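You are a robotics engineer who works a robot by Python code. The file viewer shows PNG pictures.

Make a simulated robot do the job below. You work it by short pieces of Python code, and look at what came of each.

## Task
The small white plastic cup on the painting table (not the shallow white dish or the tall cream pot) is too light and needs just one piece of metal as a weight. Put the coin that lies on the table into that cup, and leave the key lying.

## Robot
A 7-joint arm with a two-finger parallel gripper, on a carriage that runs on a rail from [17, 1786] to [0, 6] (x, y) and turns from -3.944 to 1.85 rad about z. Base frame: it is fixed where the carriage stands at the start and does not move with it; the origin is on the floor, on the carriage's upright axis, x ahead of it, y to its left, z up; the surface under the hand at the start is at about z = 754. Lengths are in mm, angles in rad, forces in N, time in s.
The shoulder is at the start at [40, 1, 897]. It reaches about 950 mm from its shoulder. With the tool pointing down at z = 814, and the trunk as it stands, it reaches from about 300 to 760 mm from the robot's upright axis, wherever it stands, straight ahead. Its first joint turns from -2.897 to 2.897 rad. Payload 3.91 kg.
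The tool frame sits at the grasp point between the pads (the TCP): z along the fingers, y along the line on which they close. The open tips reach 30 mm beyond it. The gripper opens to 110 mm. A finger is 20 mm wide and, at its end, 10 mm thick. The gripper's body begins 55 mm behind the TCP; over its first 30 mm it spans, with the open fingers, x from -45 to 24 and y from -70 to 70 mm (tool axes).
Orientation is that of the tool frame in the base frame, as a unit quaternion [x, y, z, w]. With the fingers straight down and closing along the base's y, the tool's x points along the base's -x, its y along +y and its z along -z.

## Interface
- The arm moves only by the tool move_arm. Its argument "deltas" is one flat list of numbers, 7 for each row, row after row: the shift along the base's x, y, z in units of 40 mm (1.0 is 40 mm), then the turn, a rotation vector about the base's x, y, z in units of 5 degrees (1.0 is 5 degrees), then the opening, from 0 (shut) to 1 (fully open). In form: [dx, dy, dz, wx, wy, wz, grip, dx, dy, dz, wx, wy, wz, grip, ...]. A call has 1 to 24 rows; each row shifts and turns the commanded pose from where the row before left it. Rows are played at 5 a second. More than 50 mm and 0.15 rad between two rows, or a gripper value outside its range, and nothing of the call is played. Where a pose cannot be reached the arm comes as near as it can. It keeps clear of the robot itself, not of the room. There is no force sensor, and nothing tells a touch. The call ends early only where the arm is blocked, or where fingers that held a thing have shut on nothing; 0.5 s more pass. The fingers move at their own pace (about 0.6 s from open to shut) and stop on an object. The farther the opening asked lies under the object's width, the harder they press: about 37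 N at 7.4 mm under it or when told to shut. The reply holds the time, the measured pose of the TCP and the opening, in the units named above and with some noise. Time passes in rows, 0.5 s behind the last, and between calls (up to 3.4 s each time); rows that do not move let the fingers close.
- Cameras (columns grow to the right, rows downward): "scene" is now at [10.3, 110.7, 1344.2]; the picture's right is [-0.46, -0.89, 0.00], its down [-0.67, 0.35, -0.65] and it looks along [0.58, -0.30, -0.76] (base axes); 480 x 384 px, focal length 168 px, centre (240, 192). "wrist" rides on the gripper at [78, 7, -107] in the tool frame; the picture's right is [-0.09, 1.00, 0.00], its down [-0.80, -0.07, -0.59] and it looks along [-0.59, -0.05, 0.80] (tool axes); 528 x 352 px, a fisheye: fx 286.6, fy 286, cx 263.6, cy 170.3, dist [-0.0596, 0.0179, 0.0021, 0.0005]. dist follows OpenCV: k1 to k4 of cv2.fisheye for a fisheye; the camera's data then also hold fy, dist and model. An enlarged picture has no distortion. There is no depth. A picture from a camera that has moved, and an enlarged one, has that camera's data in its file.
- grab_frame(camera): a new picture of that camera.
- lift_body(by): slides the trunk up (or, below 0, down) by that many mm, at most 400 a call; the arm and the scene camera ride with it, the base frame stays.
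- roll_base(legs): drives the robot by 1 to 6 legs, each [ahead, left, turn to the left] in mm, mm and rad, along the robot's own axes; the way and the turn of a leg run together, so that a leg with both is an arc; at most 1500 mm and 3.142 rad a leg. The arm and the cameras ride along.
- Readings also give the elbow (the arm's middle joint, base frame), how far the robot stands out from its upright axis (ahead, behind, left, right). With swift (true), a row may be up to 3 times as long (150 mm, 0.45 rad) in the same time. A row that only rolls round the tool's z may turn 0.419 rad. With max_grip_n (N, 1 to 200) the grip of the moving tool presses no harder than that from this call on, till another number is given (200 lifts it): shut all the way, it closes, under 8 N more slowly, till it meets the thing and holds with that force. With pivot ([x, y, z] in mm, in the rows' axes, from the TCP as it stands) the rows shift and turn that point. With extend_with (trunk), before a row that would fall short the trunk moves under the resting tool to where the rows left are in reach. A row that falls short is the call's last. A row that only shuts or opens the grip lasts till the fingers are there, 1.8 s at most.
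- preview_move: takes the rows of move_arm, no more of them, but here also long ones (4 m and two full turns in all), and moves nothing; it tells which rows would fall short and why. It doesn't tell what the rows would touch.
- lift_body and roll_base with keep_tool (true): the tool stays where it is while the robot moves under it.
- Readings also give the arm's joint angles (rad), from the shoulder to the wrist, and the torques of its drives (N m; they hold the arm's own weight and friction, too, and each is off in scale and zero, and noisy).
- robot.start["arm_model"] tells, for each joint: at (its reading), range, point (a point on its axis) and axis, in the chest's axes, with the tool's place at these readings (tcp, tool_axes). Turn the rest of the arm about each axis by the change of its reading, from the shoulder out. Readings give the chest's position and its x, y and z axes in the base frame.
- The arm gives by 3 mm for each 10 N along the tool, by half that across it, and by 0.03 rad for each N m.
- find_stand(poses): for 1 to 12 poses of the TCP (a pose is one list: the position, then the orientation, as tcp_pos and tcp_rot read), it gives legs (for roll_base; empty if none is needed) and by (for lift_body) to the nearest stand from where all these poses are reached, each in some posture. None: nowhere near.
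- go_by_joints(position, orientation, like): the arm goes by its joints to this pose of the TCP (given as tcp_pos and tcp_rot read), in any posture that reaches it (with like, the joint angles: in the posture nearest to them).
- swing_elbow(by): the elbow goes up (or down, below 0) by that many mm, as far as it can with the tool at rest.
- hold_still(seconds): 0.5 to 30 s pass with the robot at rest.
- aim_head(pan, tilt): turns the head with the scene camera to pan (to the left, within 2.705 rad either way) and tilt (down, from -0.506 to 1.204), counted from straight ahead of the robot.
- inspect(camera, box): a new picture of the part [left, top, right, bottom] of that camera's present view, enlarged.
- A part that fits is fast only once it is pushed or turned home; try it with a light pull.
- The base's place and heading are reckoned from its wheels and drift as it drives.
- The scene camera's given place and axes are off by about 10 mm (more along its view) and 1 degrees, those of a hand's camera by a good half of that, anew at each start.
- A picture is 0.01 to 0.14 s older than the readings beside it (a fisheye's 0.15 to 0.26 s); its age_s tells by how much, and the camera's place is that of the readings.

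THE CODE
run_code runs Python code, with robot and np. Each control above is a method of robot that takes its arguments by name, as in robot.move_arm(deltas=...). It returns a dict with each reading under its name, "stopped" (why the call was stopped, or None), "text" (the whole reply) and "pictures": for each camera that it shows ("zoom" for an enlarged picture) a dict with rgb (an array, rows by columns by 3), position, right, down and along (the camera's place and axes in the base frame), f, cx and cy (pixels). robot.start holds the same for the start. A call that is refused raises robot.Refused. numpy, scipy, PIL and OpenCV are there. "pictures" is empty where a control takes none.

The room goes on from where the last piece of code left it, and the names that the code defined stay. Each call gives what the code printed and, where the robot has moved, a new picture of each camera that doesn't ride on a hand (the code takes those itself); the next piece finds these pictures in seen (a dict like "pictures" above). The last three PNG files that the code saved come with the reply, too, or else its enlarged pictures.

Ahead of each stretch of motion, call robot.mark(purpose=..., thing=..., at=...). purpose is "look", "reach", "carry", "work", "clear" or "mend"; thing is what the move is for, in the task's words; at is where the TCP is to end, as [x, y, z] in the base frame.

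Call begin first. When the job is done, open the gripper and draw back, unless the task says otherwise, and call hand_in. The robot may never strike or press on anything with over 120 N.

Request:
begin()

```text
The code runs in /workdir/runs/start0.
time: 0.0
tcp_pos: [497.9, 259.5, 1091.0]
tcp_rot: [0.0, 1.0, 0.0, 0.0]
gripper_width: 109.8
joint angles: [-0.457, 0.354, 0.082, 1.169, -0.03, 1.62, 0.532]
joint torques: [-0.05, -11.59, -0.46, -10.26, 0.12, 0.09, -0.16]
elbow: [189.1, 78.9, 1241.0]
trunk travel left (down, up): [-342.0, 248.0]
robot x, y, heading: [-0.2, -0.3, 0.004]
stands out: [551.0, 209.0, 1995.0, 209.0]
chest position: [-0.4, 0.3, 896.8]
chest axes: [[1.0, 0.0, 0.0], [0.0, 1.0, 0.0], [0.0, 0.0, 1.0]]
head pan, tilt: [-0.48, 0.857]
at 0 s; pictures: scene
```

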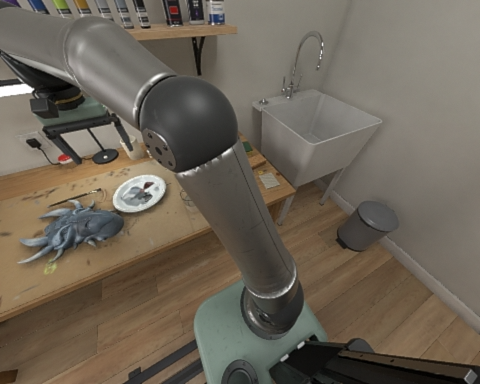

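```python
from PIL import Image
print({k:(v if k not in('pictures',) else list(v)) for k,v in robot.start.items()})
def save(p,name,scale=1):
    im=Image.fromarray(p['rgb'])
    if scale!=1: im=im.resize((int(im.width*scale),int(im.height*scale)),Image.LANCZOS)
    im.save(name)
r=robot.grab_frame(camera='wrist'); w0=r['pictures']['wrist']; save(w0,'w0.png',2)
print({k:v for k,v in w0.items() if k!='rgb'})
r=robot.grab_frame(camera='scene'); s0=r['pictures']['scene']; save(s0,'s0.png',2.5)
print({k:v for k,v in s0.items() if k!='rgb'})
```

```text
{'stopped': None, 'text': 'time: 0.0\ntcp_pos: [497.9, 259.5, 1091.0]\ntcp_rot: [0.0, 1.0, 0.0, 0.0]\ngripper_width: 109.8\njoint angles: [-0.457, 0.354, 0.082, 1.169, -0.03, 1.62, 0.532]\njoint torques: [-0.05, -11.59, -0.46, -10.26, 0.12, 0.09, -0.16]\nelbow: [189.1, 78.9, 1241.0]\ntrunk travel left (down, up): [-342.0, 248.0]\nrobot x, y, heading: [-0.2, -0.3, 0.004]\nstands out: [551.0, 209.0, 1995.0, 209.0]\nchest position: [-0.4, 0.3, 896.8]\nchest axes: [[1.0, 0.0, 0.0], [0.0, 1.0, 0.0], [0.0, 0.0, 1.0]]\nhead pan, tilt: [-0.48, 0.857]', 'time': 0.0, 'tcp_pos': [497.9, 259.5, 1091.0], 'tcp_rot': [0.0, 1.0, 0.0, 0.0], 'gripper_width': 109.8, 'joint angles': [-0.457, 0.354, 0.082, 1.169, -0.03, 1.62, 0.532], 'joint torques': [-0.05, -11.59, -0.46, -10.26, 0.12, 0.09, -0.16], 'elbow': [189.1, 78.9, 1241.0], 'trunk travel left (down, up)': [-342.0, 248.0], 'robot x, y, heading': [-0.2, -0.3, 0.004], 'stands out': [551.0, 209.0, 1995.0, 209.0], 'chest position': [-0.4, 0.3, 896.8], 'chest axes': [[1.0, 0.0, 0.0], [0.0, 1.0, 0.0], [0.0, 0.0, 1.0]], 'head pan, tilt': [-0.48, 0.857], 'pictures': ['scene', 'wrist'], 'arm_model': {'at': [-0.4571, 0.35413, 0.08186, 1.16867, -0.0288, 1.61967, 0.53285], 'range': [[-2.86234, 2.86234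], [-1.46608, 2.05949], [-2.56563, 2.56563], [0.03491, 2.56563], [-2.86234, 2.86234], [-2.00713, 2.00713], [-3.00197, 3.00197]], 'point': [[40.0, 0.0, -160.0], [40.0, 0.0, 0.0], [75.5, 17.5, 106.9], [188.6, 76.5, 343.3], [286.7, 133.1, 386.7], [497.3, 257.3, 398.8], [497.3, 257.2, 328.8]], 'axis': [[0.0, 0.0, -1.0], [-0.4414, 0.8973, 0.0], [0.3112, 0.1531, 0.9379], [-0.5088, 0.8604, 0.0284], [0.8605, 0.5072, 0.0491], [-0.5078, 0.8615, -0.0004], [0.0005, -0.0002, -1.0]], 'slides': [False, False, False, False, False, False, False], 'tcp': [497.4, 257.2, 193.8], 'tool_axes': [[-1.0, 0.0002, -0.0005], [0.0002, 1.0, -0.0002], [0.0005, -0.0002, -1.0]]}}
{'position': array([ 420. ,  265.7, 1197. ]), 'right': array([ 0.0892,  0.996 , -0.0016]), 'down': array([ 0.8   , -0.0708,  0.5958]), 'along': array([ 0.5933, -0.0544, -0.8031]), 'f': 286.6, 'cx': 263.6, 'cy': 170.3, 'fy': 286.0, 'dist': array([-0.0596,  0.0179,  0.0021,  0.0005]), 'model': 'fisheye', 'age_s': 0.171}
{'position': array([  10.3,  110.7, 1344.2]), 'right': array([-0.462 , -0.8869,  0.    ]), 'down': array([-0.6707,  0.3494, -0.6543]), 'along': array([ 0.5803, -0.3023, -0.7562]), 'f': 167.9, 'cx': 240.0, 'cy': 192.0, 'age_s': 0.108}
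at 0 s; pictures: w0.png, s0.png
```

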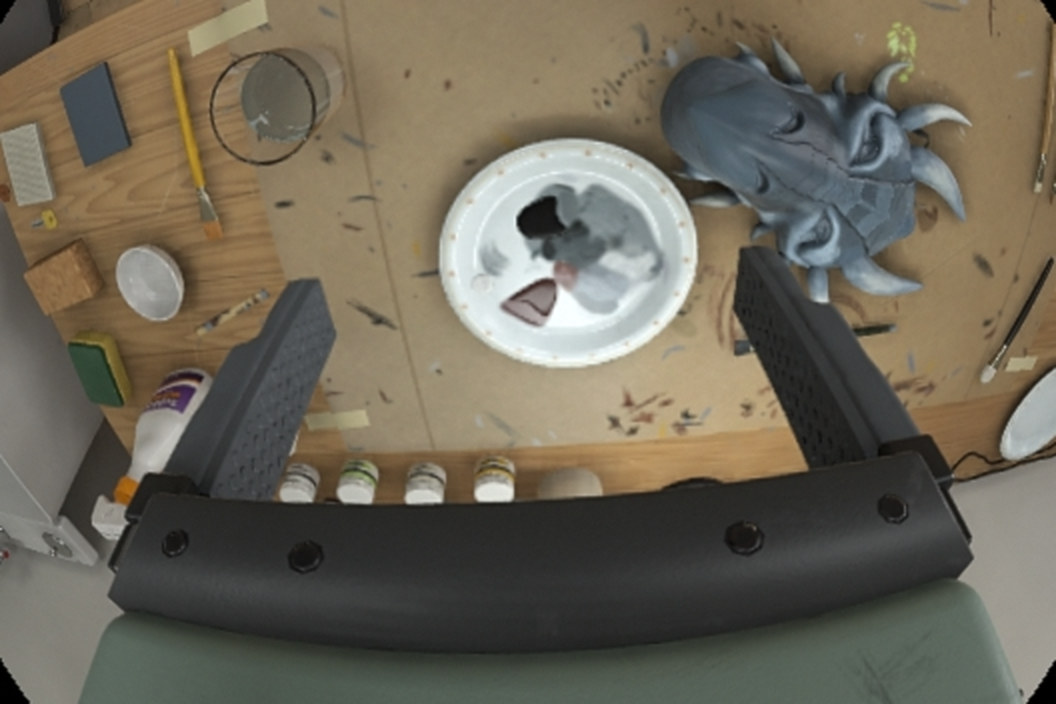

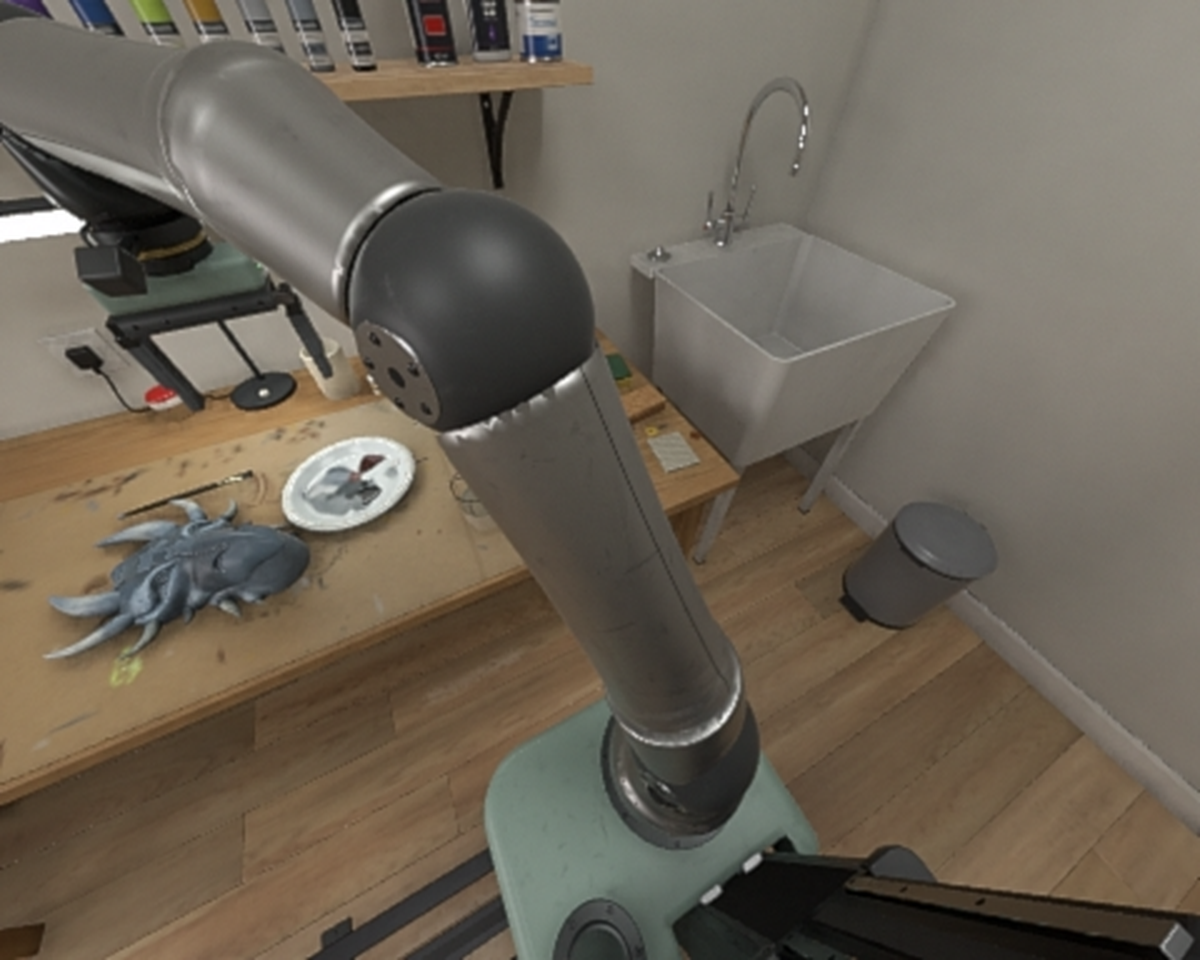

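```python
r=robot.inspect(camera='wrist',box=[0,50,110,170]); z1=r['pictures']['zoom']; save(z1,'z1.png',1.5)
print({k:v for k,v in z1.items() if k!='rgb'},z1['rgb'].shape)
r=robot.inspect(camera='scene',box=[235,140,305,205]); z2=r['pictures']['zoom']; save(z2,'z2.png',1.5)
print({k:v for k,v in z2.items() if k!='rgb'},z2['rgb'].shape)
r=robot.inspect(camera='wrist',box=[420,100,528,250]); z3=r['pictures']['zoom']; save(z3,'z3.png',1.5)
```

```text
{'position': array([ 420. ,  265.7, 1197. ]), 'right': array([ 0.0892,  0.996 , -0.0016]), 'down': array([ 0.8   , -0.0708,  0.5958]), 'along': array([ 0.5933, -0.0544, -0.8031]), 'f': 531.1, 'cx': 849.5, 'cy': 458.5, 'age_s': 0.171} (528, 528, 3)
{'position': array([  10.3,  110.7, 1344.2]), 'right': array([-0.462 , -0.8869,  0.    ]), 'down': array([-0.6707,  0.3494, -0.6543]), 'along': array([ 0.5803, -0.3023, -0.7562]), 'f': 991.8, 'cx': 62.8, 'cy': 307.2, 'age_s': 0.108} (384, 480, 3)
at 0 s; pictures: z1.png, z2.png, z3.png
```

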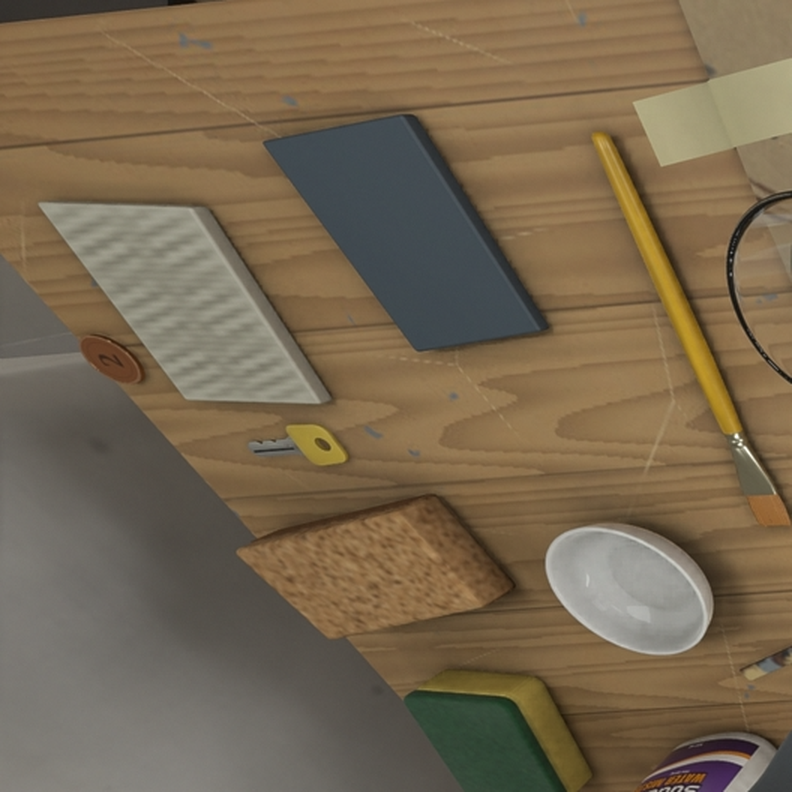

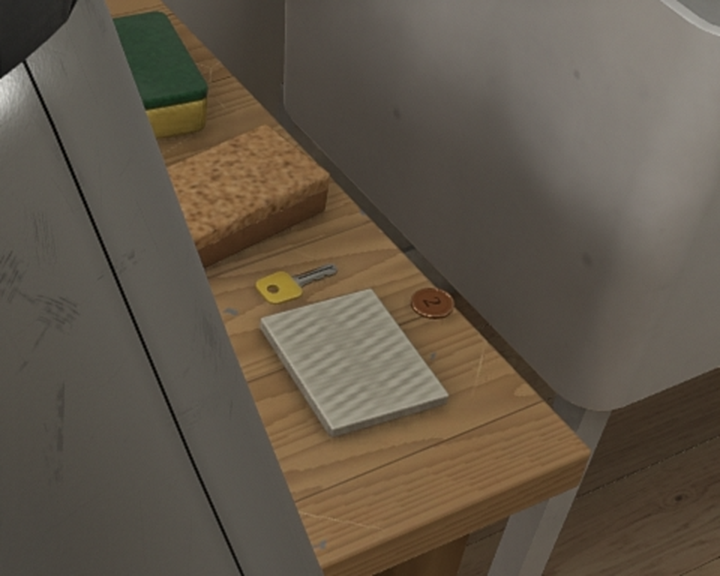

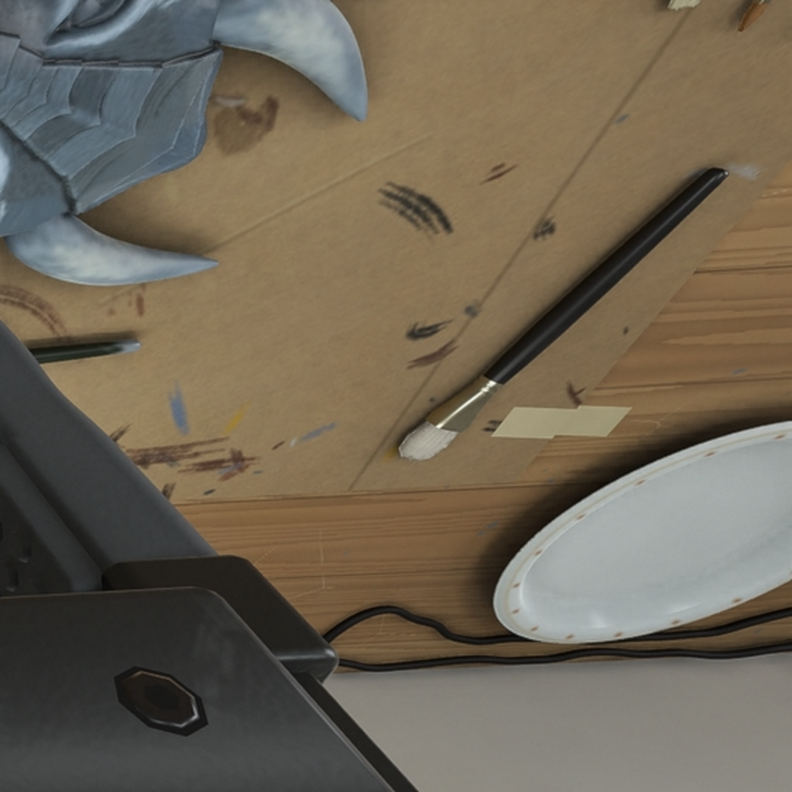

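```python
robot.mark(purpose='look',thing='small white plastic cup',at=robot.start['tcp_pos'])
r=robot.aim_head(pan=0.75,tilt=0.7); print(r['text'])
s1=robot.grab_frame(camera='scene')['pictures']['scene']; save(s1,'s1.png',2.5)
print({k:v for k,v in s1.items() if k!='rgb'})
```

```text
time: 1.8
tcp_pos: [497.9, 259.4, 1091.0]
tcp_rot: [0.0, 1.0, 0.0, 0.0]
gripper_width: 109.8
joint angles: [-0.457, 0.354, 0.082, 1.169, -0.03, 1.62, 0.532]
joint torques: [0.0, -11.58, -0.89, -11.05, 0.14, 0.14, -0.16]
elbow: [189.1, 78.9, 1241.0]
trunk travel left (down, up): [-342.0, 248.0]
robot x, y, heading: [-0.2, -0.3, 0.004]
stands out: [551.0, 209.0, 1995.0, 209.0]
chest position: [-0.4, 0.3, 896.8]
chest axes: [[1.0, 0.0, 0.0], [0.0, 1.0, 0.0], [0.0, 0.0, 1.0]]
head pan, tilt: [0.75, 0.7]
{'position': array([   3.1,  217. , 1358.6]), 'right': array([ 0.6819, -0.7314,  0.    ]), 'down': array([-0.4715, -0.4397, -0.7644]), 'along': array([ 0.5591,  0.5213, -0.6447]), 'f': 167.9, 'cx': 240.0, 'cy': 192.0, 'age_s': 0.12}
at 2 s; pictures: scene, s1.png
```

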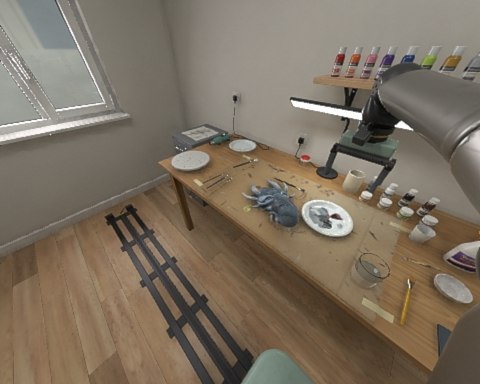

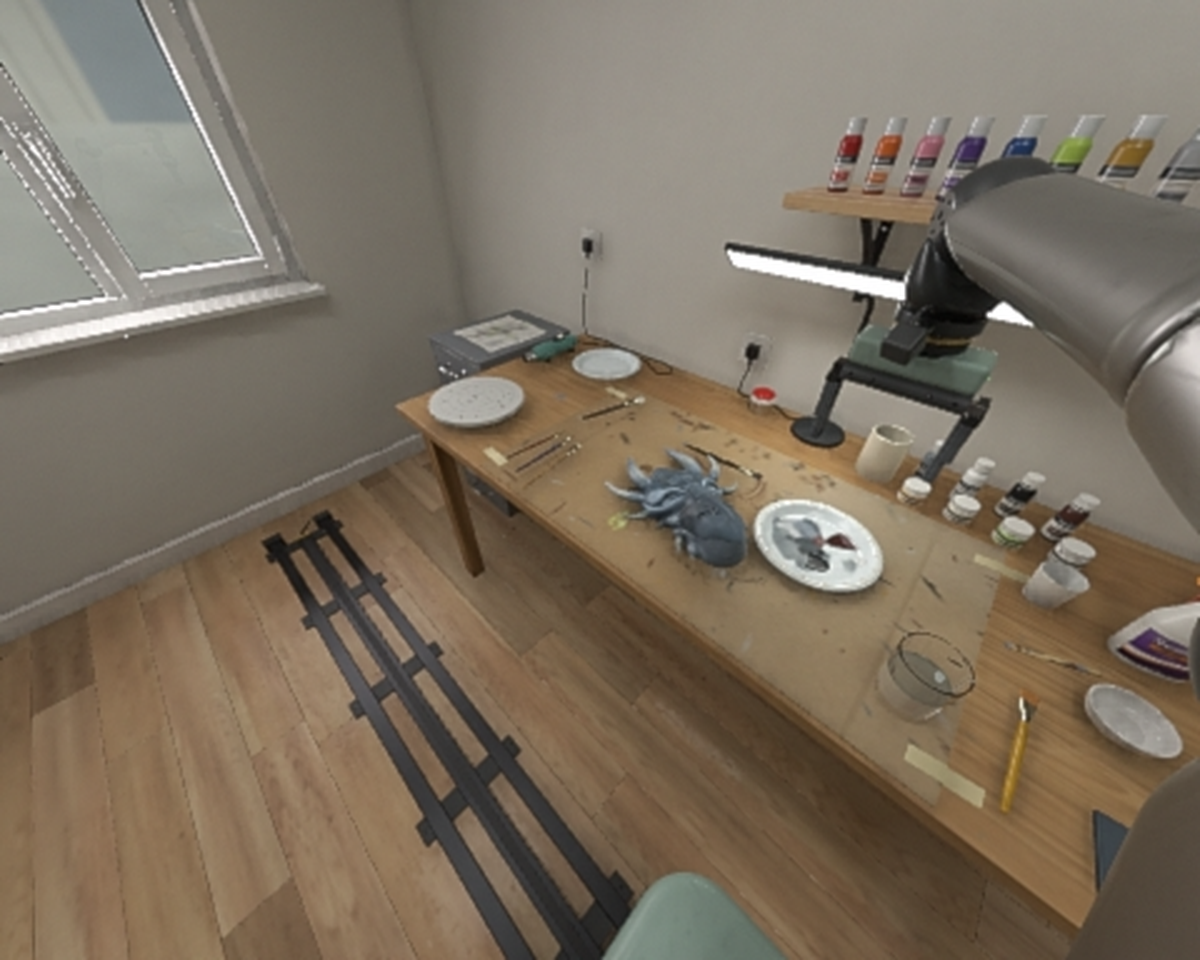

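```python
r=robot.inspect(camera='scene',box=[390,195,470,260]); z4=r['pictures']['zoom']; save(z4,'z4.png',2)
print({k:v for k,v in z4.items() if k!='rgb'},z4['rgb'].shape)
r=robot.inspect(camera='scene',box=[280,135,390,220]); z5=r['pictures']['zoom']; save(z5,'z5.png',2)
r=robot.inspect(camera='scene',box=[150,110,290,220]); z6=r['pictures']['zoom']; save(z6,'z6.png',2)
```

```text
{'position': array([   3.1,  217. , 1358.6]), 'right': array([ 0.6819, -0.7314,  0.    ]), 'down': array([-0.4715, -0.4397, -0.7644]), 'along': array([ 0.5591,  0.5213, -0.6447]), 'f': 991.8, 'cx': -882.5, 'cy': -17.7, 'age_s': 0.12} (384, 480, 3)
at 2 s; pictures: z4.png, z5.png, z6.png
```

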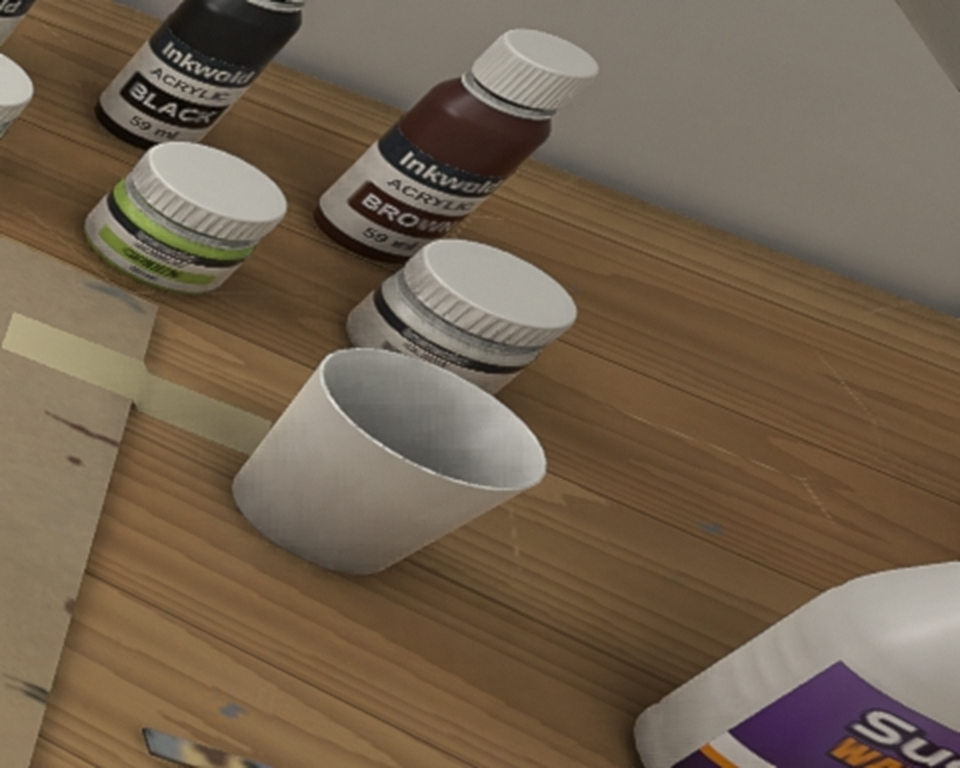

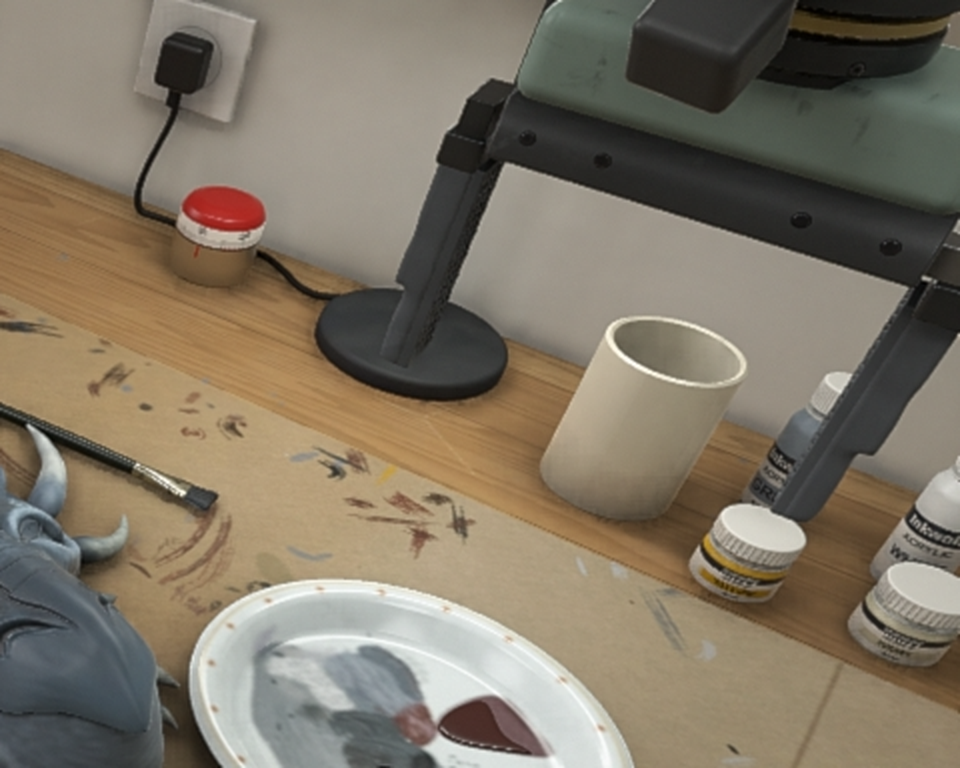

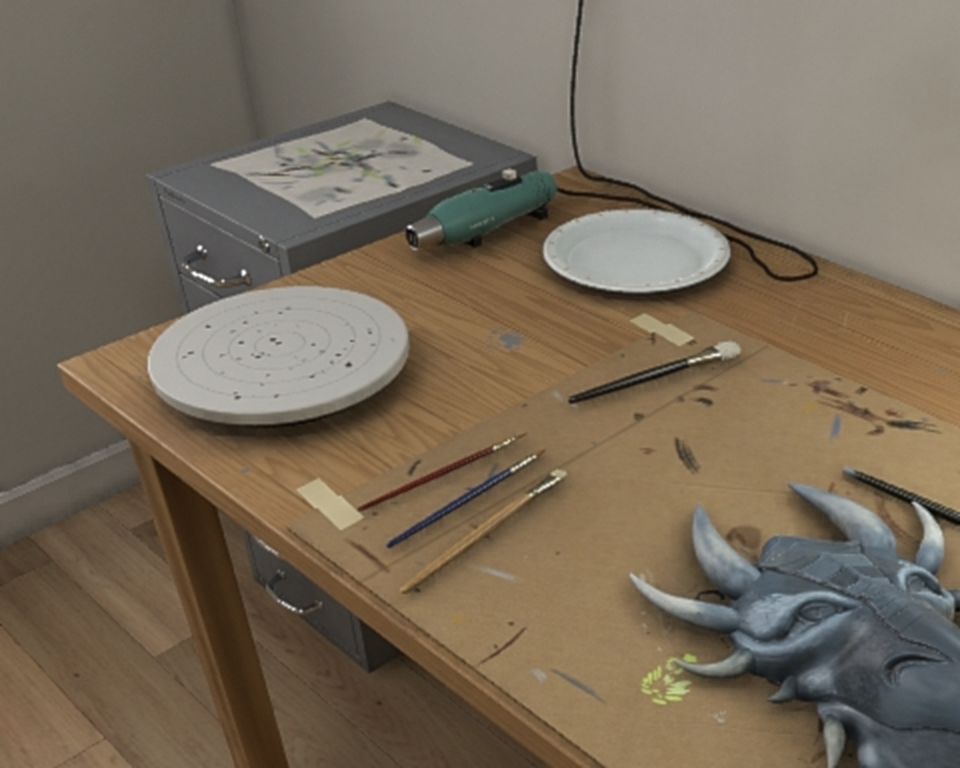

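```python
import cv2
from scipy.spatial.transform import Rotation as Rot
np.set_printoptions(precision=2,suppress=True)
def ray(p,u,v):
    if p.get('model')=='fisheye':
        K=np.array([[p['f'],0,p['cx']],[0,p['fy'],p['cy']],[0,0,1]])
        x,y=cv2.fisheye.undistortPoints(np.array([[[u,v]]],float),K,np.array(p['dist']))[0,0]
    else:
        x=(u-p['cx'])/p['f']; y=(v-p['cy'])/p['f']
    d=x*np.array(p['right'])+y*np.array(p['down'])+np.array(p['along'])
    return np.array(p['position'],float),d/np.linalg.norm(d)
def onz(p,u,v,z=754,s=1):
    o,d=ray(p,u/s,v/s); return o+d*(z-o[2])/d[2]
def tri(*obs):
    A=np.zeros((3,3));b=np.zeros(3);R=[]
    for p,u,v,s in obs:
        o,d=ray(p,u/s,v/s); M=np.eye(3)-np.outer(d,d);A+=M;b+=M@o;R.append((o,M))
    X=np.linalg.solve(A,b); return X,[round(float(np.linalg.norm(M@(X-o))),1) for o,M in R]
def proj(p,X):
    d=np.array(X,float)-p['position']; c=np.array([d@p['right'],d@p['down'],d@p['along']])
    if p.get('model')=='fisheye':
        K=np.array([[p['f'],0,p['cx']],[0,p['fy'],p['cy']],[0,0,1]])
        return cv2.fisheye.distortPoints(np.array([[c[:2]/c[2]]]),K,np.array(p['dist']))[0,0]
    return np.array([p['cx']+p['f']*c[0]/c[2],p['cy']+p['f']*c[1]/c[2]])
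print('coin',onz(z1,112,359,756,1.5),onz(z2,432,302,756,1.5),tri((z1,112,359,1.5),(z2,432,302,1.5)))
print('key',onz(z1,322,444,756,1.5),onz(z2,273,289,756,1.5),tri((z1,322,444,1.5),(z2,273,289,1.5)))
for a,b in [((39,203),(447,396)),((185,399),(371,290)),((320,400),(261,319)),((196,207),(334,431))]:
    print('pad',tri((z1,*a,1.5),(z2,*b,1.5)),onz(z1,*a,759,1.5),onz(z2,*b,759,1.5))
print('edge w',onz(z1,0,256,754,1.5),onz(z1,240,520,754,1.5),onz(z1,400,695,754,1.5))
print('edge s',onz(z2,590,450,754,1.5),onz(z2,400,250,754,1.5),onz(z2,200,42,754,1.5))
print('coin ext',onz(z2,411,303,756,1.5),onz(z2,454,302,756,1.5))
print('cup bottom',onz(z4,325,505,754,2))
for z in (790,800,810,820): print('cup top',z,onz(z4,433,419,z,2),onz(z4,322,370,z,2),onz(z4,546,468,z,2))
```

```text
coin [ 476.05 -357.17  756.  ] [ 479.06 -352.91  756.  ] (array([ 475.18, -349.08,  761.34]), [0.4, 0.4])
key [ 528.47 -282.82  756.  ] [ 530.74 -277.53  756.  ] (array([ 526.54, -274.53,  761.75]), [0.8, 0.8])
pad (array([ 407.92, -309.13,  766.42]), [0.7, 0.7]) [ 408.03 -320.11  759.  ] [ 412.35 -313.78  759.  ]
pad (array([ 496.01, -320.77,  766.78]), [1.2, 1.2]) [ 498.12 -333.26  759.  ] [ 501.21 -325.29  759.  ]
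pad (array([ 503.57, -251.54,  766.63]), [0.1, 0.1]) [ 505.11 -260.85  759.  ] [ 509.97 -256.23  759.  ]
pad (array([ 416.24, -242.83,  763.13]), [0.1, 0.1]) [ 416.15 -247.51  759.  ] [ 419.23 -245.46  759.  ]
edge w [ 426.73 -368.82  754.  ] [ 567.77 -371.46  754.  ] [ 699.79 -373.3   754.  ]
edge s [ 348.97 -360.87  754.  ] [ 526.56 -364.41  754.  ] [ 769.97 -367.78  754.  ]
coin ext [ 483.96 -341.69  756.  ] [ 473.21 -364.15  756.  ]
cup bottom [817.64 -44.65 754.  ]
cup top 790 [840.04 -53.41 790.  ] [840.95 -23.02 790.  ] [839.63 -82.94 790.  ]
cup top 800 [825.32 -48.66 800.  ] [826.21 -18.8  800.  ] [824.92 -77.66 800.  ]
cup top 810 [810.6 -43.9 810. ] [811.48 -14.58 810.  ] [810.21 -72.39 810.  ]
cup top 820 [795.88 -39.14 820.  ] [796.74 -10.36 820.  ] [795.5  -67.11 820.  ]
at 2 s; pictures: none, as the robot has not moved
```

```python
r=robot.inspect(camera='wrist',box=[0,190,90,310]); z7=r['pictures']['zoom']; save(z7,'z7.png',1.5)
print('sink corner',tri((s0,632,258,2.5),(w0,92,565,2)))
for z in (860,900,940):
    print(z,onz(s0,783,360,z,2.5),onz(s0,657,272,z,2.5),onz(s0,632,258,z,2.5),onz(s0,955,303,z,2.5))
def onx(p,u,v,x,s=1):
    o,d=ray(p,u/s,v/s); return o+d*(x-o[0])/d[0]
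print('table back',onz(z4,960,315,754,2),onz(z4,280,70,754,2))
for x in (850,900,950): print('shelf',onx(s0,592,70,x,2.5),onx(s1,785,197,x,2.5))
print('lamp base',onz(s1,818,432,765,2.5))
for x in (700,750,800,850): print('lamp',onx(s1,727,248,x,2.5),onx(s1,1030,320,x,2.5),onx(s0,0,205,x,2.5))
r=robot.inspect(camera='wrist',box=[110,120,190,200]); zf1=r['pictures']['zoom']; save(zf1,'zf1.png',1.5)
r=robot.inspect(camera='wrist',box=[350,110,430,190]); zf2=r['pictures']['zoom']; save(zf2,'zf2.png',1.5)
```

```text
sink corner (array([1063.17, -537.13,  871.72]), [6.8, 6.8])
860 [ 495.76 -560.42  860.  ] [ 962.98 -557.22  860.  ] [1072.56 -544.16  860.  ] [  486.53 -1098.78   860.  ]
900 [ 455.65 -504.97  900.  ] [ 884.27 -502.04  900.  ] [ 984.8  -490.06  900.  ] [ 447.19 -998.86  900.  ]
940 [ 415.55 -449.53  940.  ] [ 805.57 -446.87  940.  ] [ 897.05 -435.96  940.  ] [ 407.85 -898.95  940.  ]
table back [1098.41 -218.11  754.  ] [1094.45   -8.94  754.  ]
shelf [ 850.   -312.23 1265.17] [ 850.    573.3  1265.58]
shelf [ 900.   -337.42 1260.47] [ 900.    594.33 1260.09]
shelf [ 950.   -362.6  1255.76] [ 950.    615.37 1254.6 ]
lamp base [1033.29  421.22  765.  ]
lamp [ 700.    585.84 1207.67] [ 700.    187.74 1187.29] [ 700.    413.06 1209.74]
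lamp [ 750.    612.31 1196.84] [ 750.    185.64 1175.  ] [ 750.    434.98 1200.  ]
lamp [ 800.    638.77 1186.01] [ 800.    183.54 1162.71] [ 800.    456.9  1190.25]
lamp [ 850.    665.23 1175.18] [ 850.    181.44 1150.42] [ 850.    478.82 1180.5 ]
at 2 s; pictures: z7.png, zf1.png, zf2.png
```

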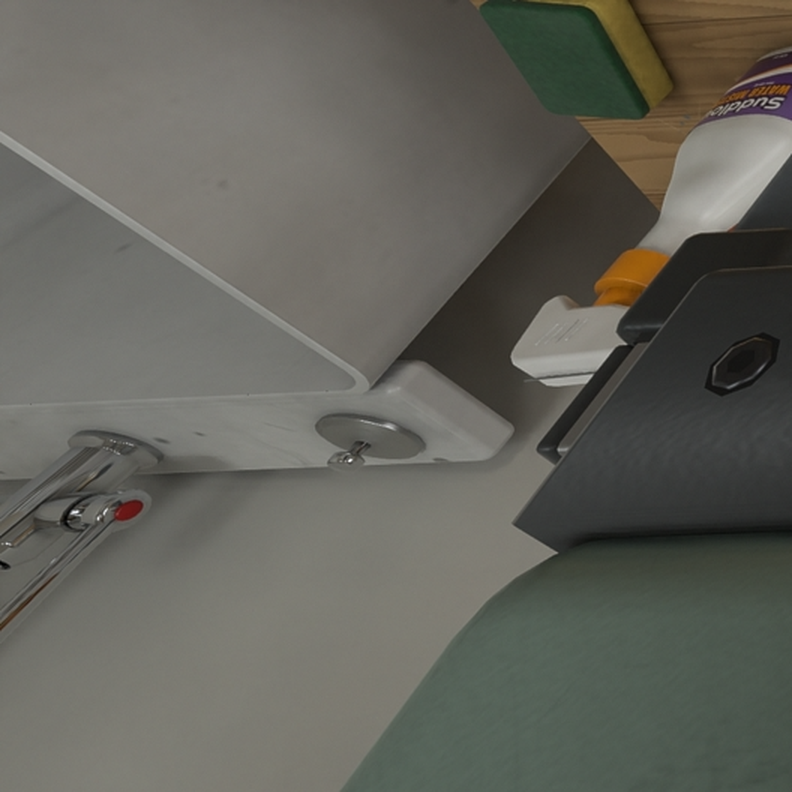

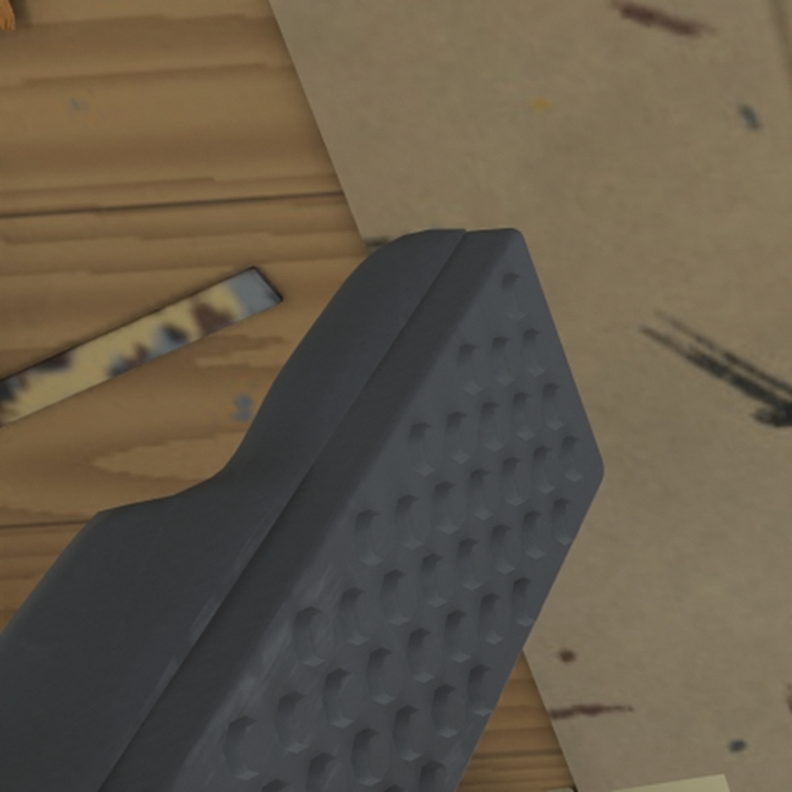

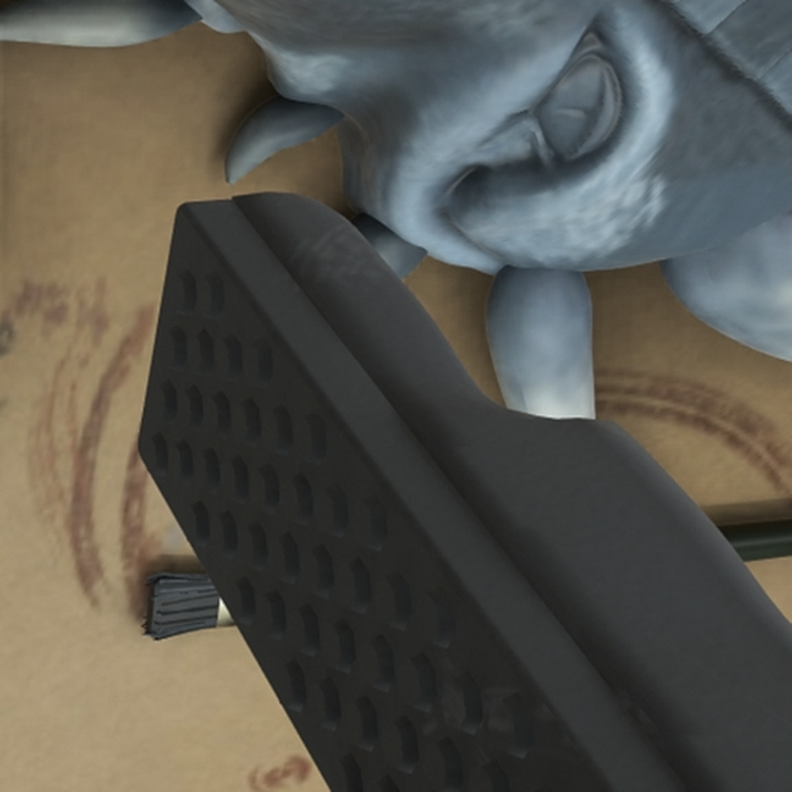

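```python
from scipy.spatial.transform import Slerp
P0=np.array(r['tcp_pos']) if 'tcp_pos' in r else np.array(robot.start['tcp_pos']); R0=Rot.from_quat([0,1,0,0])
for p,sy in ((zf1,-1),(zf2,1)):
    for sx in (1,-1):
        print(sy,sx,proj(p,P0+R0.apply([10*sx,54.9*sy,30]))*1.5)
print('spray base',onz(z4,760,740,754,2),onz(z7,770,60,754,1.5))
for z in (950,1000,1030): print('spray top',onz(z7,560,345,z,1.5),onz(z7,630,275,z-40,1.5))
def rows_for(p0,q0,g0,pts,quats,grips):
    out=[];p=np.array(p0,float);q=q0
    for P,Q,G in zip(pts,quats,grips):
        out+=list((np.array(P)-p)/40)+list(np.degrees((Q*q.inv()).as_rotvec())/5)+[float(G)]
        p=np.array(P);q=Q
    return [float(x) for x in out]
def bez(ctrl,t):
    c=[np.array(x,float) for x in ctrl]
    while len(c)>1: c=[a*(1-t)+b*t for a,b in zip(c[:-1],c[1:])]
    return c[0]
def path(ctrl,q0,q1,g0,g1,n,ease=0.6):
    ts=np.linspace(0,1,400);C=np.array([bez(ctrl,t) for t in ts]);L=np.r_[0,np.cumsum(np.linalg.norm(np.diff(C,axis=0),axis=1))]
    u=np.arange(1,n+1)/n; s=(1-ease)*u+ease*(0.5-0.5*np.cos(np.pi*u))
    pts=[bez(ctrl,np.interp(x*L[-1],L,ts)) for x in s]
    sl=Slerp([0,1],Rot.concatenate([q0,q1]))
    return rows_for(ctrl[0],q0,g0,pts,[sl(min(x,1)) for x in s],[g0+(g1-g0)*x for x in s])
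Rg=Rot.from_euler('z',-90,degrees=True)*R0
print(Rg.as_matrix())
d1=path([P0,[490,-50,1091],[477,-353,1050],[477,-353,875]],R0,Rg,1,0.42,20)
a=np.array(d1).reshape(-1,7);print(np.linalg.norm(a[:,:3],axis=1).max()*40,np.linalg.norm(a[:,3:6],axis=1).max()*5)
print(robot.preview_move(deltas=d1)['text'])
```

```text
-1 1 [581.03 159.6 ]
-1 -1 [663.57 402.72]
1 1 [126.75 139.31]
1 -1 [ 91.39 385.99]
spray base [ 799.49 -155.69  754.  ] [ 765.32 -200.76  754.  ]
spray top [ 799.74 -218.04  950.  ] [ 794.83 -205.22  910.  ]
spray top [ 722.87 -120.12 1000.  ] [ 729.53 -123.18  960.  ]
spray top [ 676.75  -61.36 1030.  ] [690.35 -73.95 990.  ]
[[-0.  1.  0.]
 [ 1.  0.  0.]
 [ 0.  0. -1.]]
47.1003667633013 6.023730556086237
every row is in reach
at 2 s; pictures: scene
```

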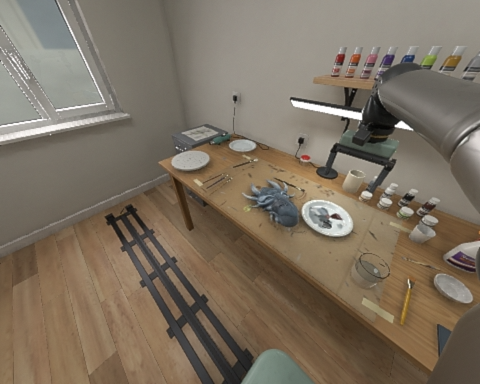

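```python
def mosaic(boxes):
    out=[]
    for b in boxes:
        rr=robot.inspect(camera='wrist',box=b); p=rr['pictures']['zoom']; p['rr']={k:v for k,v in rr.items() if k!='pictures'}; out.append(p)
    return out
M0=mosaic([[0,40,90,130],[0,110,90,200],[70,0,170,100],[70,90,170,190],[150,0,260,110],[150,130,260,240]])
print(M0[0]['rr'])
robot.mark(purpose='reach',thing='coin',at=[477,-353,875])
r1=robot.move_arm(deltas=d1); print(r1['text'])
cmdP=np.array([477,-353,875.]);cmdR=Rg
w1=robot.grab_frame(camera='wrist')['pictures']['wrist']; save(w1,'w1.png',2)
```

```text
{'stopped': None, 'text': '2.00 times; it has an f, cx and cy of its own', '2.00 times; it has an f, cx and cy of its own': ''}
time: 6.4
tcp_pos: [478.6, -353.4, 873.0]
tcp_rot: [0.707, 0.708, 0.001, 0.002]
gripper_width: 45.1
joint angles: [0.358, 0.569, -0.468, 1.508, 0.274, 1.126, 0.689]
joint torques: [0.13, -13.96, -2.6, -10.01, 0.09, 0.2, -0.19]
elbow: [256.5, -97.1, 1199.1]
joints allow a turn about the tool's z of: [2.793, -4.538]
trunk travel left (down, up): [-342.0, 248.0]
robot x, y, heading: [-0.2, -0.3, 0.004]
stands out: [534.0, 209.0, 1995.0, 410.0]
chest position: [-0.3, 0.3, 896.8]
chest axes: [[1.0, 0.0, 0.0], [0.0, 1.0, 0.0], [0.0, 0.0, 1.0]]
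head pan, tilt: [0.75, 0.7]
at 6 s; pictures: scene, w1.png
```

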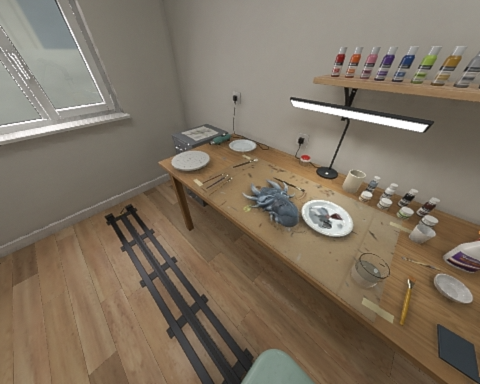

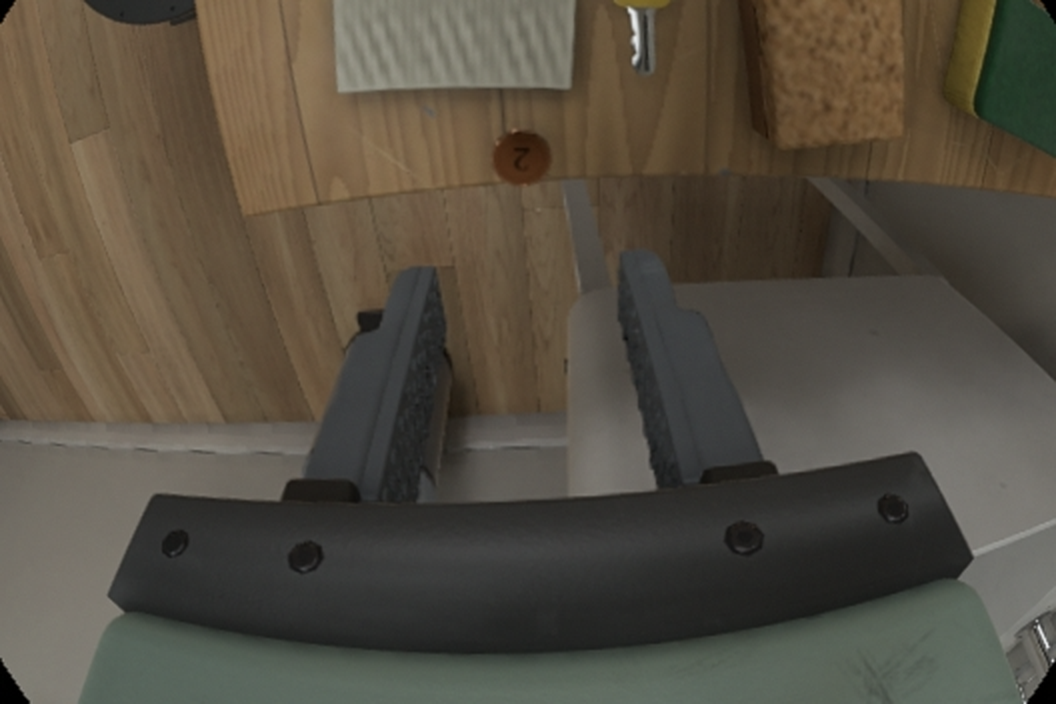

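```python
M1=mosaic([[215,35,305,125],[205,110,325,200],[110,0,230,115],[220,0,340,110],[330,0,460,110]])
save(M1[0],'a.png',2);save(M1[1],'b.png',2)
print({k:v for k,v in M1[0].items() if k not in('rgb','rr')},M1[0]['rgb'].shape)
g=robot.grab_frame(camera='wrist');print(g['text'])
print(onz(w1,522,157,756,2))
print(tri((z1,112,359,1.5),(w1,522,157,2)))
```

```text
{'position': array([ 484.1, -276.9,  979.9]), 'right': array([ 1.  , -0.09,  0.  ]), 'down': array([-0.07, -0.8 ,  0.6 ]), 'along': array([-0.05, -0.59, -0.8 ]), 'f': 1441.2, 'cx': 284.5, 'cy': 758.2, 'age_s': 0.153} (528, 528, 3)
taken
[ 476.56 -349.36  756.  ]
(array([ 475.98, -347.29,  762.85]), [0.8, 0.8])
at 6 s; pictures: a.png, b.png
```

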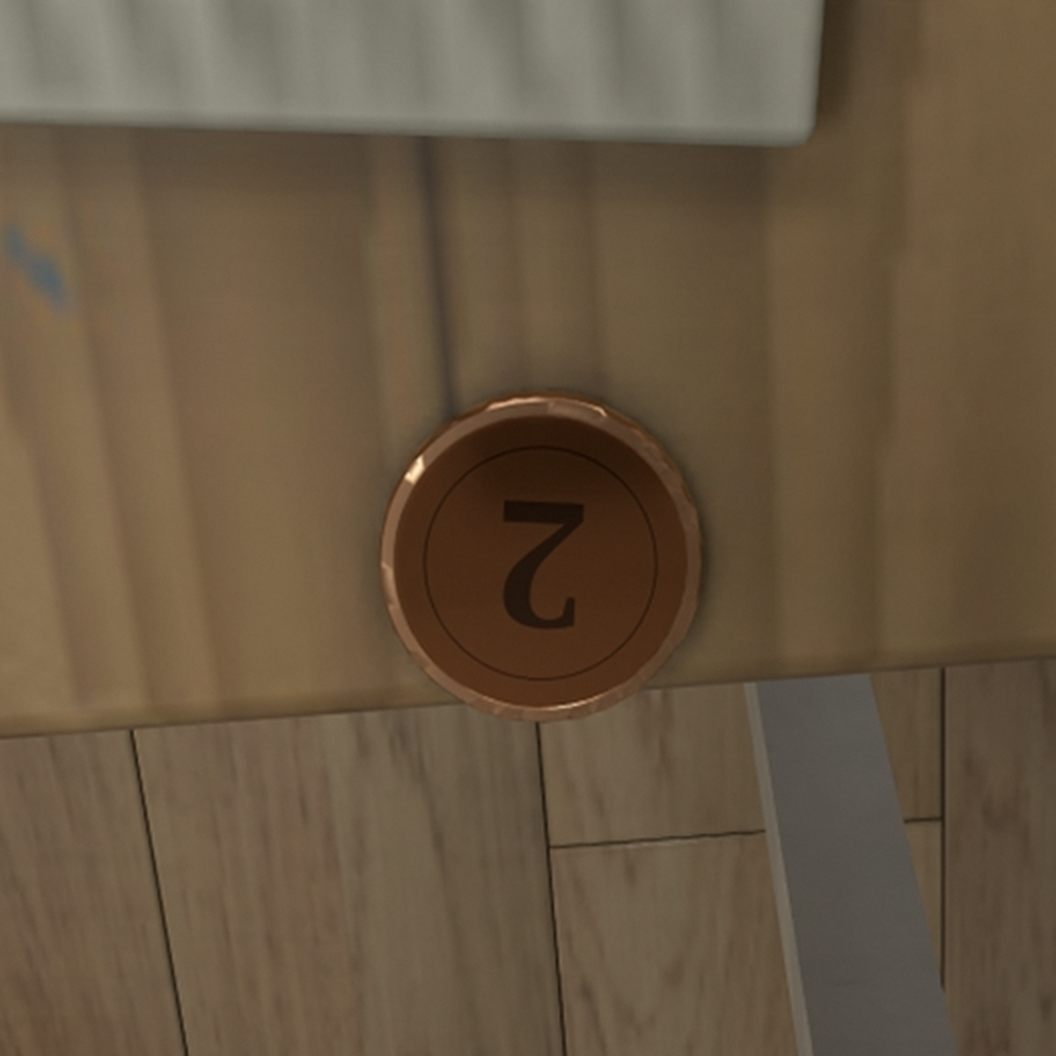

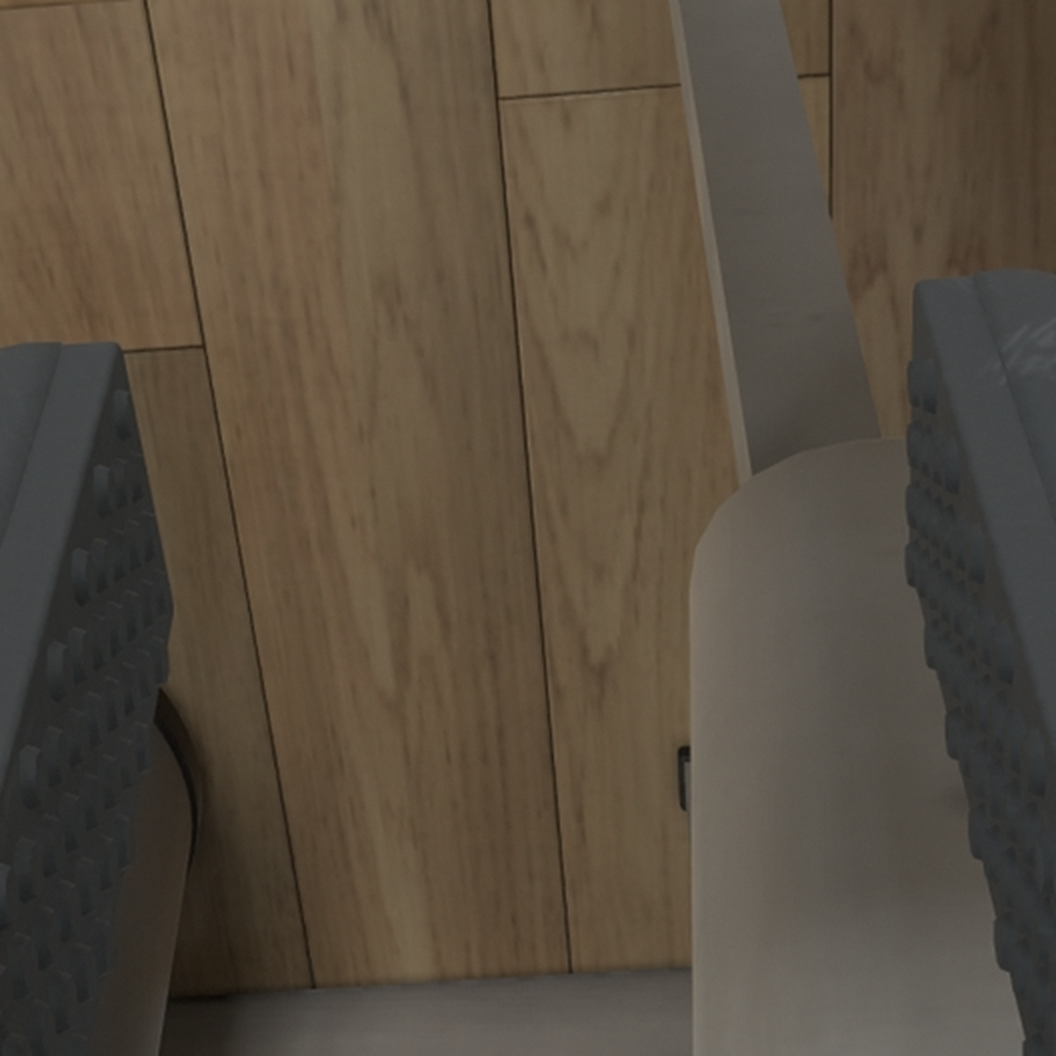

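```python
from scipy.optimize import least_squares
# nominal camera in tool frame from start
Cn=R0.inv().apply(w0['position']-P0); An=R0.inv().as_matrix()@np.c_[w0['right'],w0['down'],w0['along']]
print(Cn,An)
R1=Rot.from_matrix(np.c_[w1['right'],w1['down'],w1['along']]@An.T); print((R1*Rg.inv()).as_rotvec(degrees=True), w1['position']-R1.apply(Cn))
def nrm(p,u,v,s): return np.array([((u+0.5)/s-0.5-p['cx'])/p['f'],((v+0.5)/s-0.5-p['cy'])/p['f']])
tips=[(nrm(zf1,522,228,1.5),1,-1,109.8),(nrm(zf1,607,474,1.5),-1,-1,109.8),(nrm(zf2,177,203,1.5),1,1,109.8),(nrm(zf2,137,452,1.5),-1,1,109.8),
      (nrm(M1[1],122,341,2),1,-1,45.1),(nrm(M1[1],175,612,2),-1,-1,45.1),(nrm(M1[1],913,281,2),1,1,45.1)]
def res(x):
    o=[]
    A=Rot.from_rotvec(x[3:6]).as_matrix()@An
    for n,sx,sy,w in tips:
        c=A.T@(np.array([sx*x[6],sy*(w/2+x[7]),30])-Cn-x[:3]); o+=list((c[:2]/c[2]-n)/0.001)
    return o+list(x[3:6]/0.01)+list(x[:3]/6)
f=least_squares(res,[0,0,0,0,0,0,10,0]);print(f.x[:3],np.degrees(f.x[3:6]),f.x[6:],f.fun)
def fix(p,x):
    A=np.c_[p['right'],p['down'],p['along']]; Rt=A@An.T
    q=dict(p); q['position']=p['position']+Rt@x[:3]; B=Rt@Rot.from_rotvec(x[3:6]).as_matrix()@An
    q['right'],q['down'],q['along']=B.T; return q
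print(tri((fix(z1,f.x),112,359,1.5),(fix(M1[0],f.x),541,563,2)))
for z in (750,756,760): print(onz(fix(M1[0],f.x),541,563,z,2), np.linalg.norm(onz(fix(M1[0],f.x),381,563,z,2)-onz(fix(M1[0],f.x),702,558,z,2)))
save(M0[0],'a.png',2);save(M1[3],'b.png',2);save(M1[2],'c.png',2)
```

```text
[  77.9    6.2 -106. ] [[-0.09 -0.8  -0.59]
 [ 1.   -0.07 -0.05]
 [ 0.   -0.6   0.8 ]]
[ 0.01 -0.33  0.1 ] [ 478.65 -354.78  873.85]
[-1.4  -0.76  9.48] [-0.24  0.38 -0.33] [9.71 0.57] [-0.31  0.1   0.57 -0.1   0.27  0.12 -0.24 -0.05 -0.47  0.03  0.27 -0.14
 -0.05  0.   -0.42  0.66 -0.58 -0.23 -0.13  1.58]
(array([ 477.35, -349.46,  748.12]), [0.2, 0.2])
[ 477.21 -348.9   750.  ] 24.471483682887456
[ 477.38 -346.97  756.  ] 23.805348484816083
[ 477.49 -345.69  760.  ] 23.36125835276848
at 6 s; pictures: a.png, b.png, c.png
```

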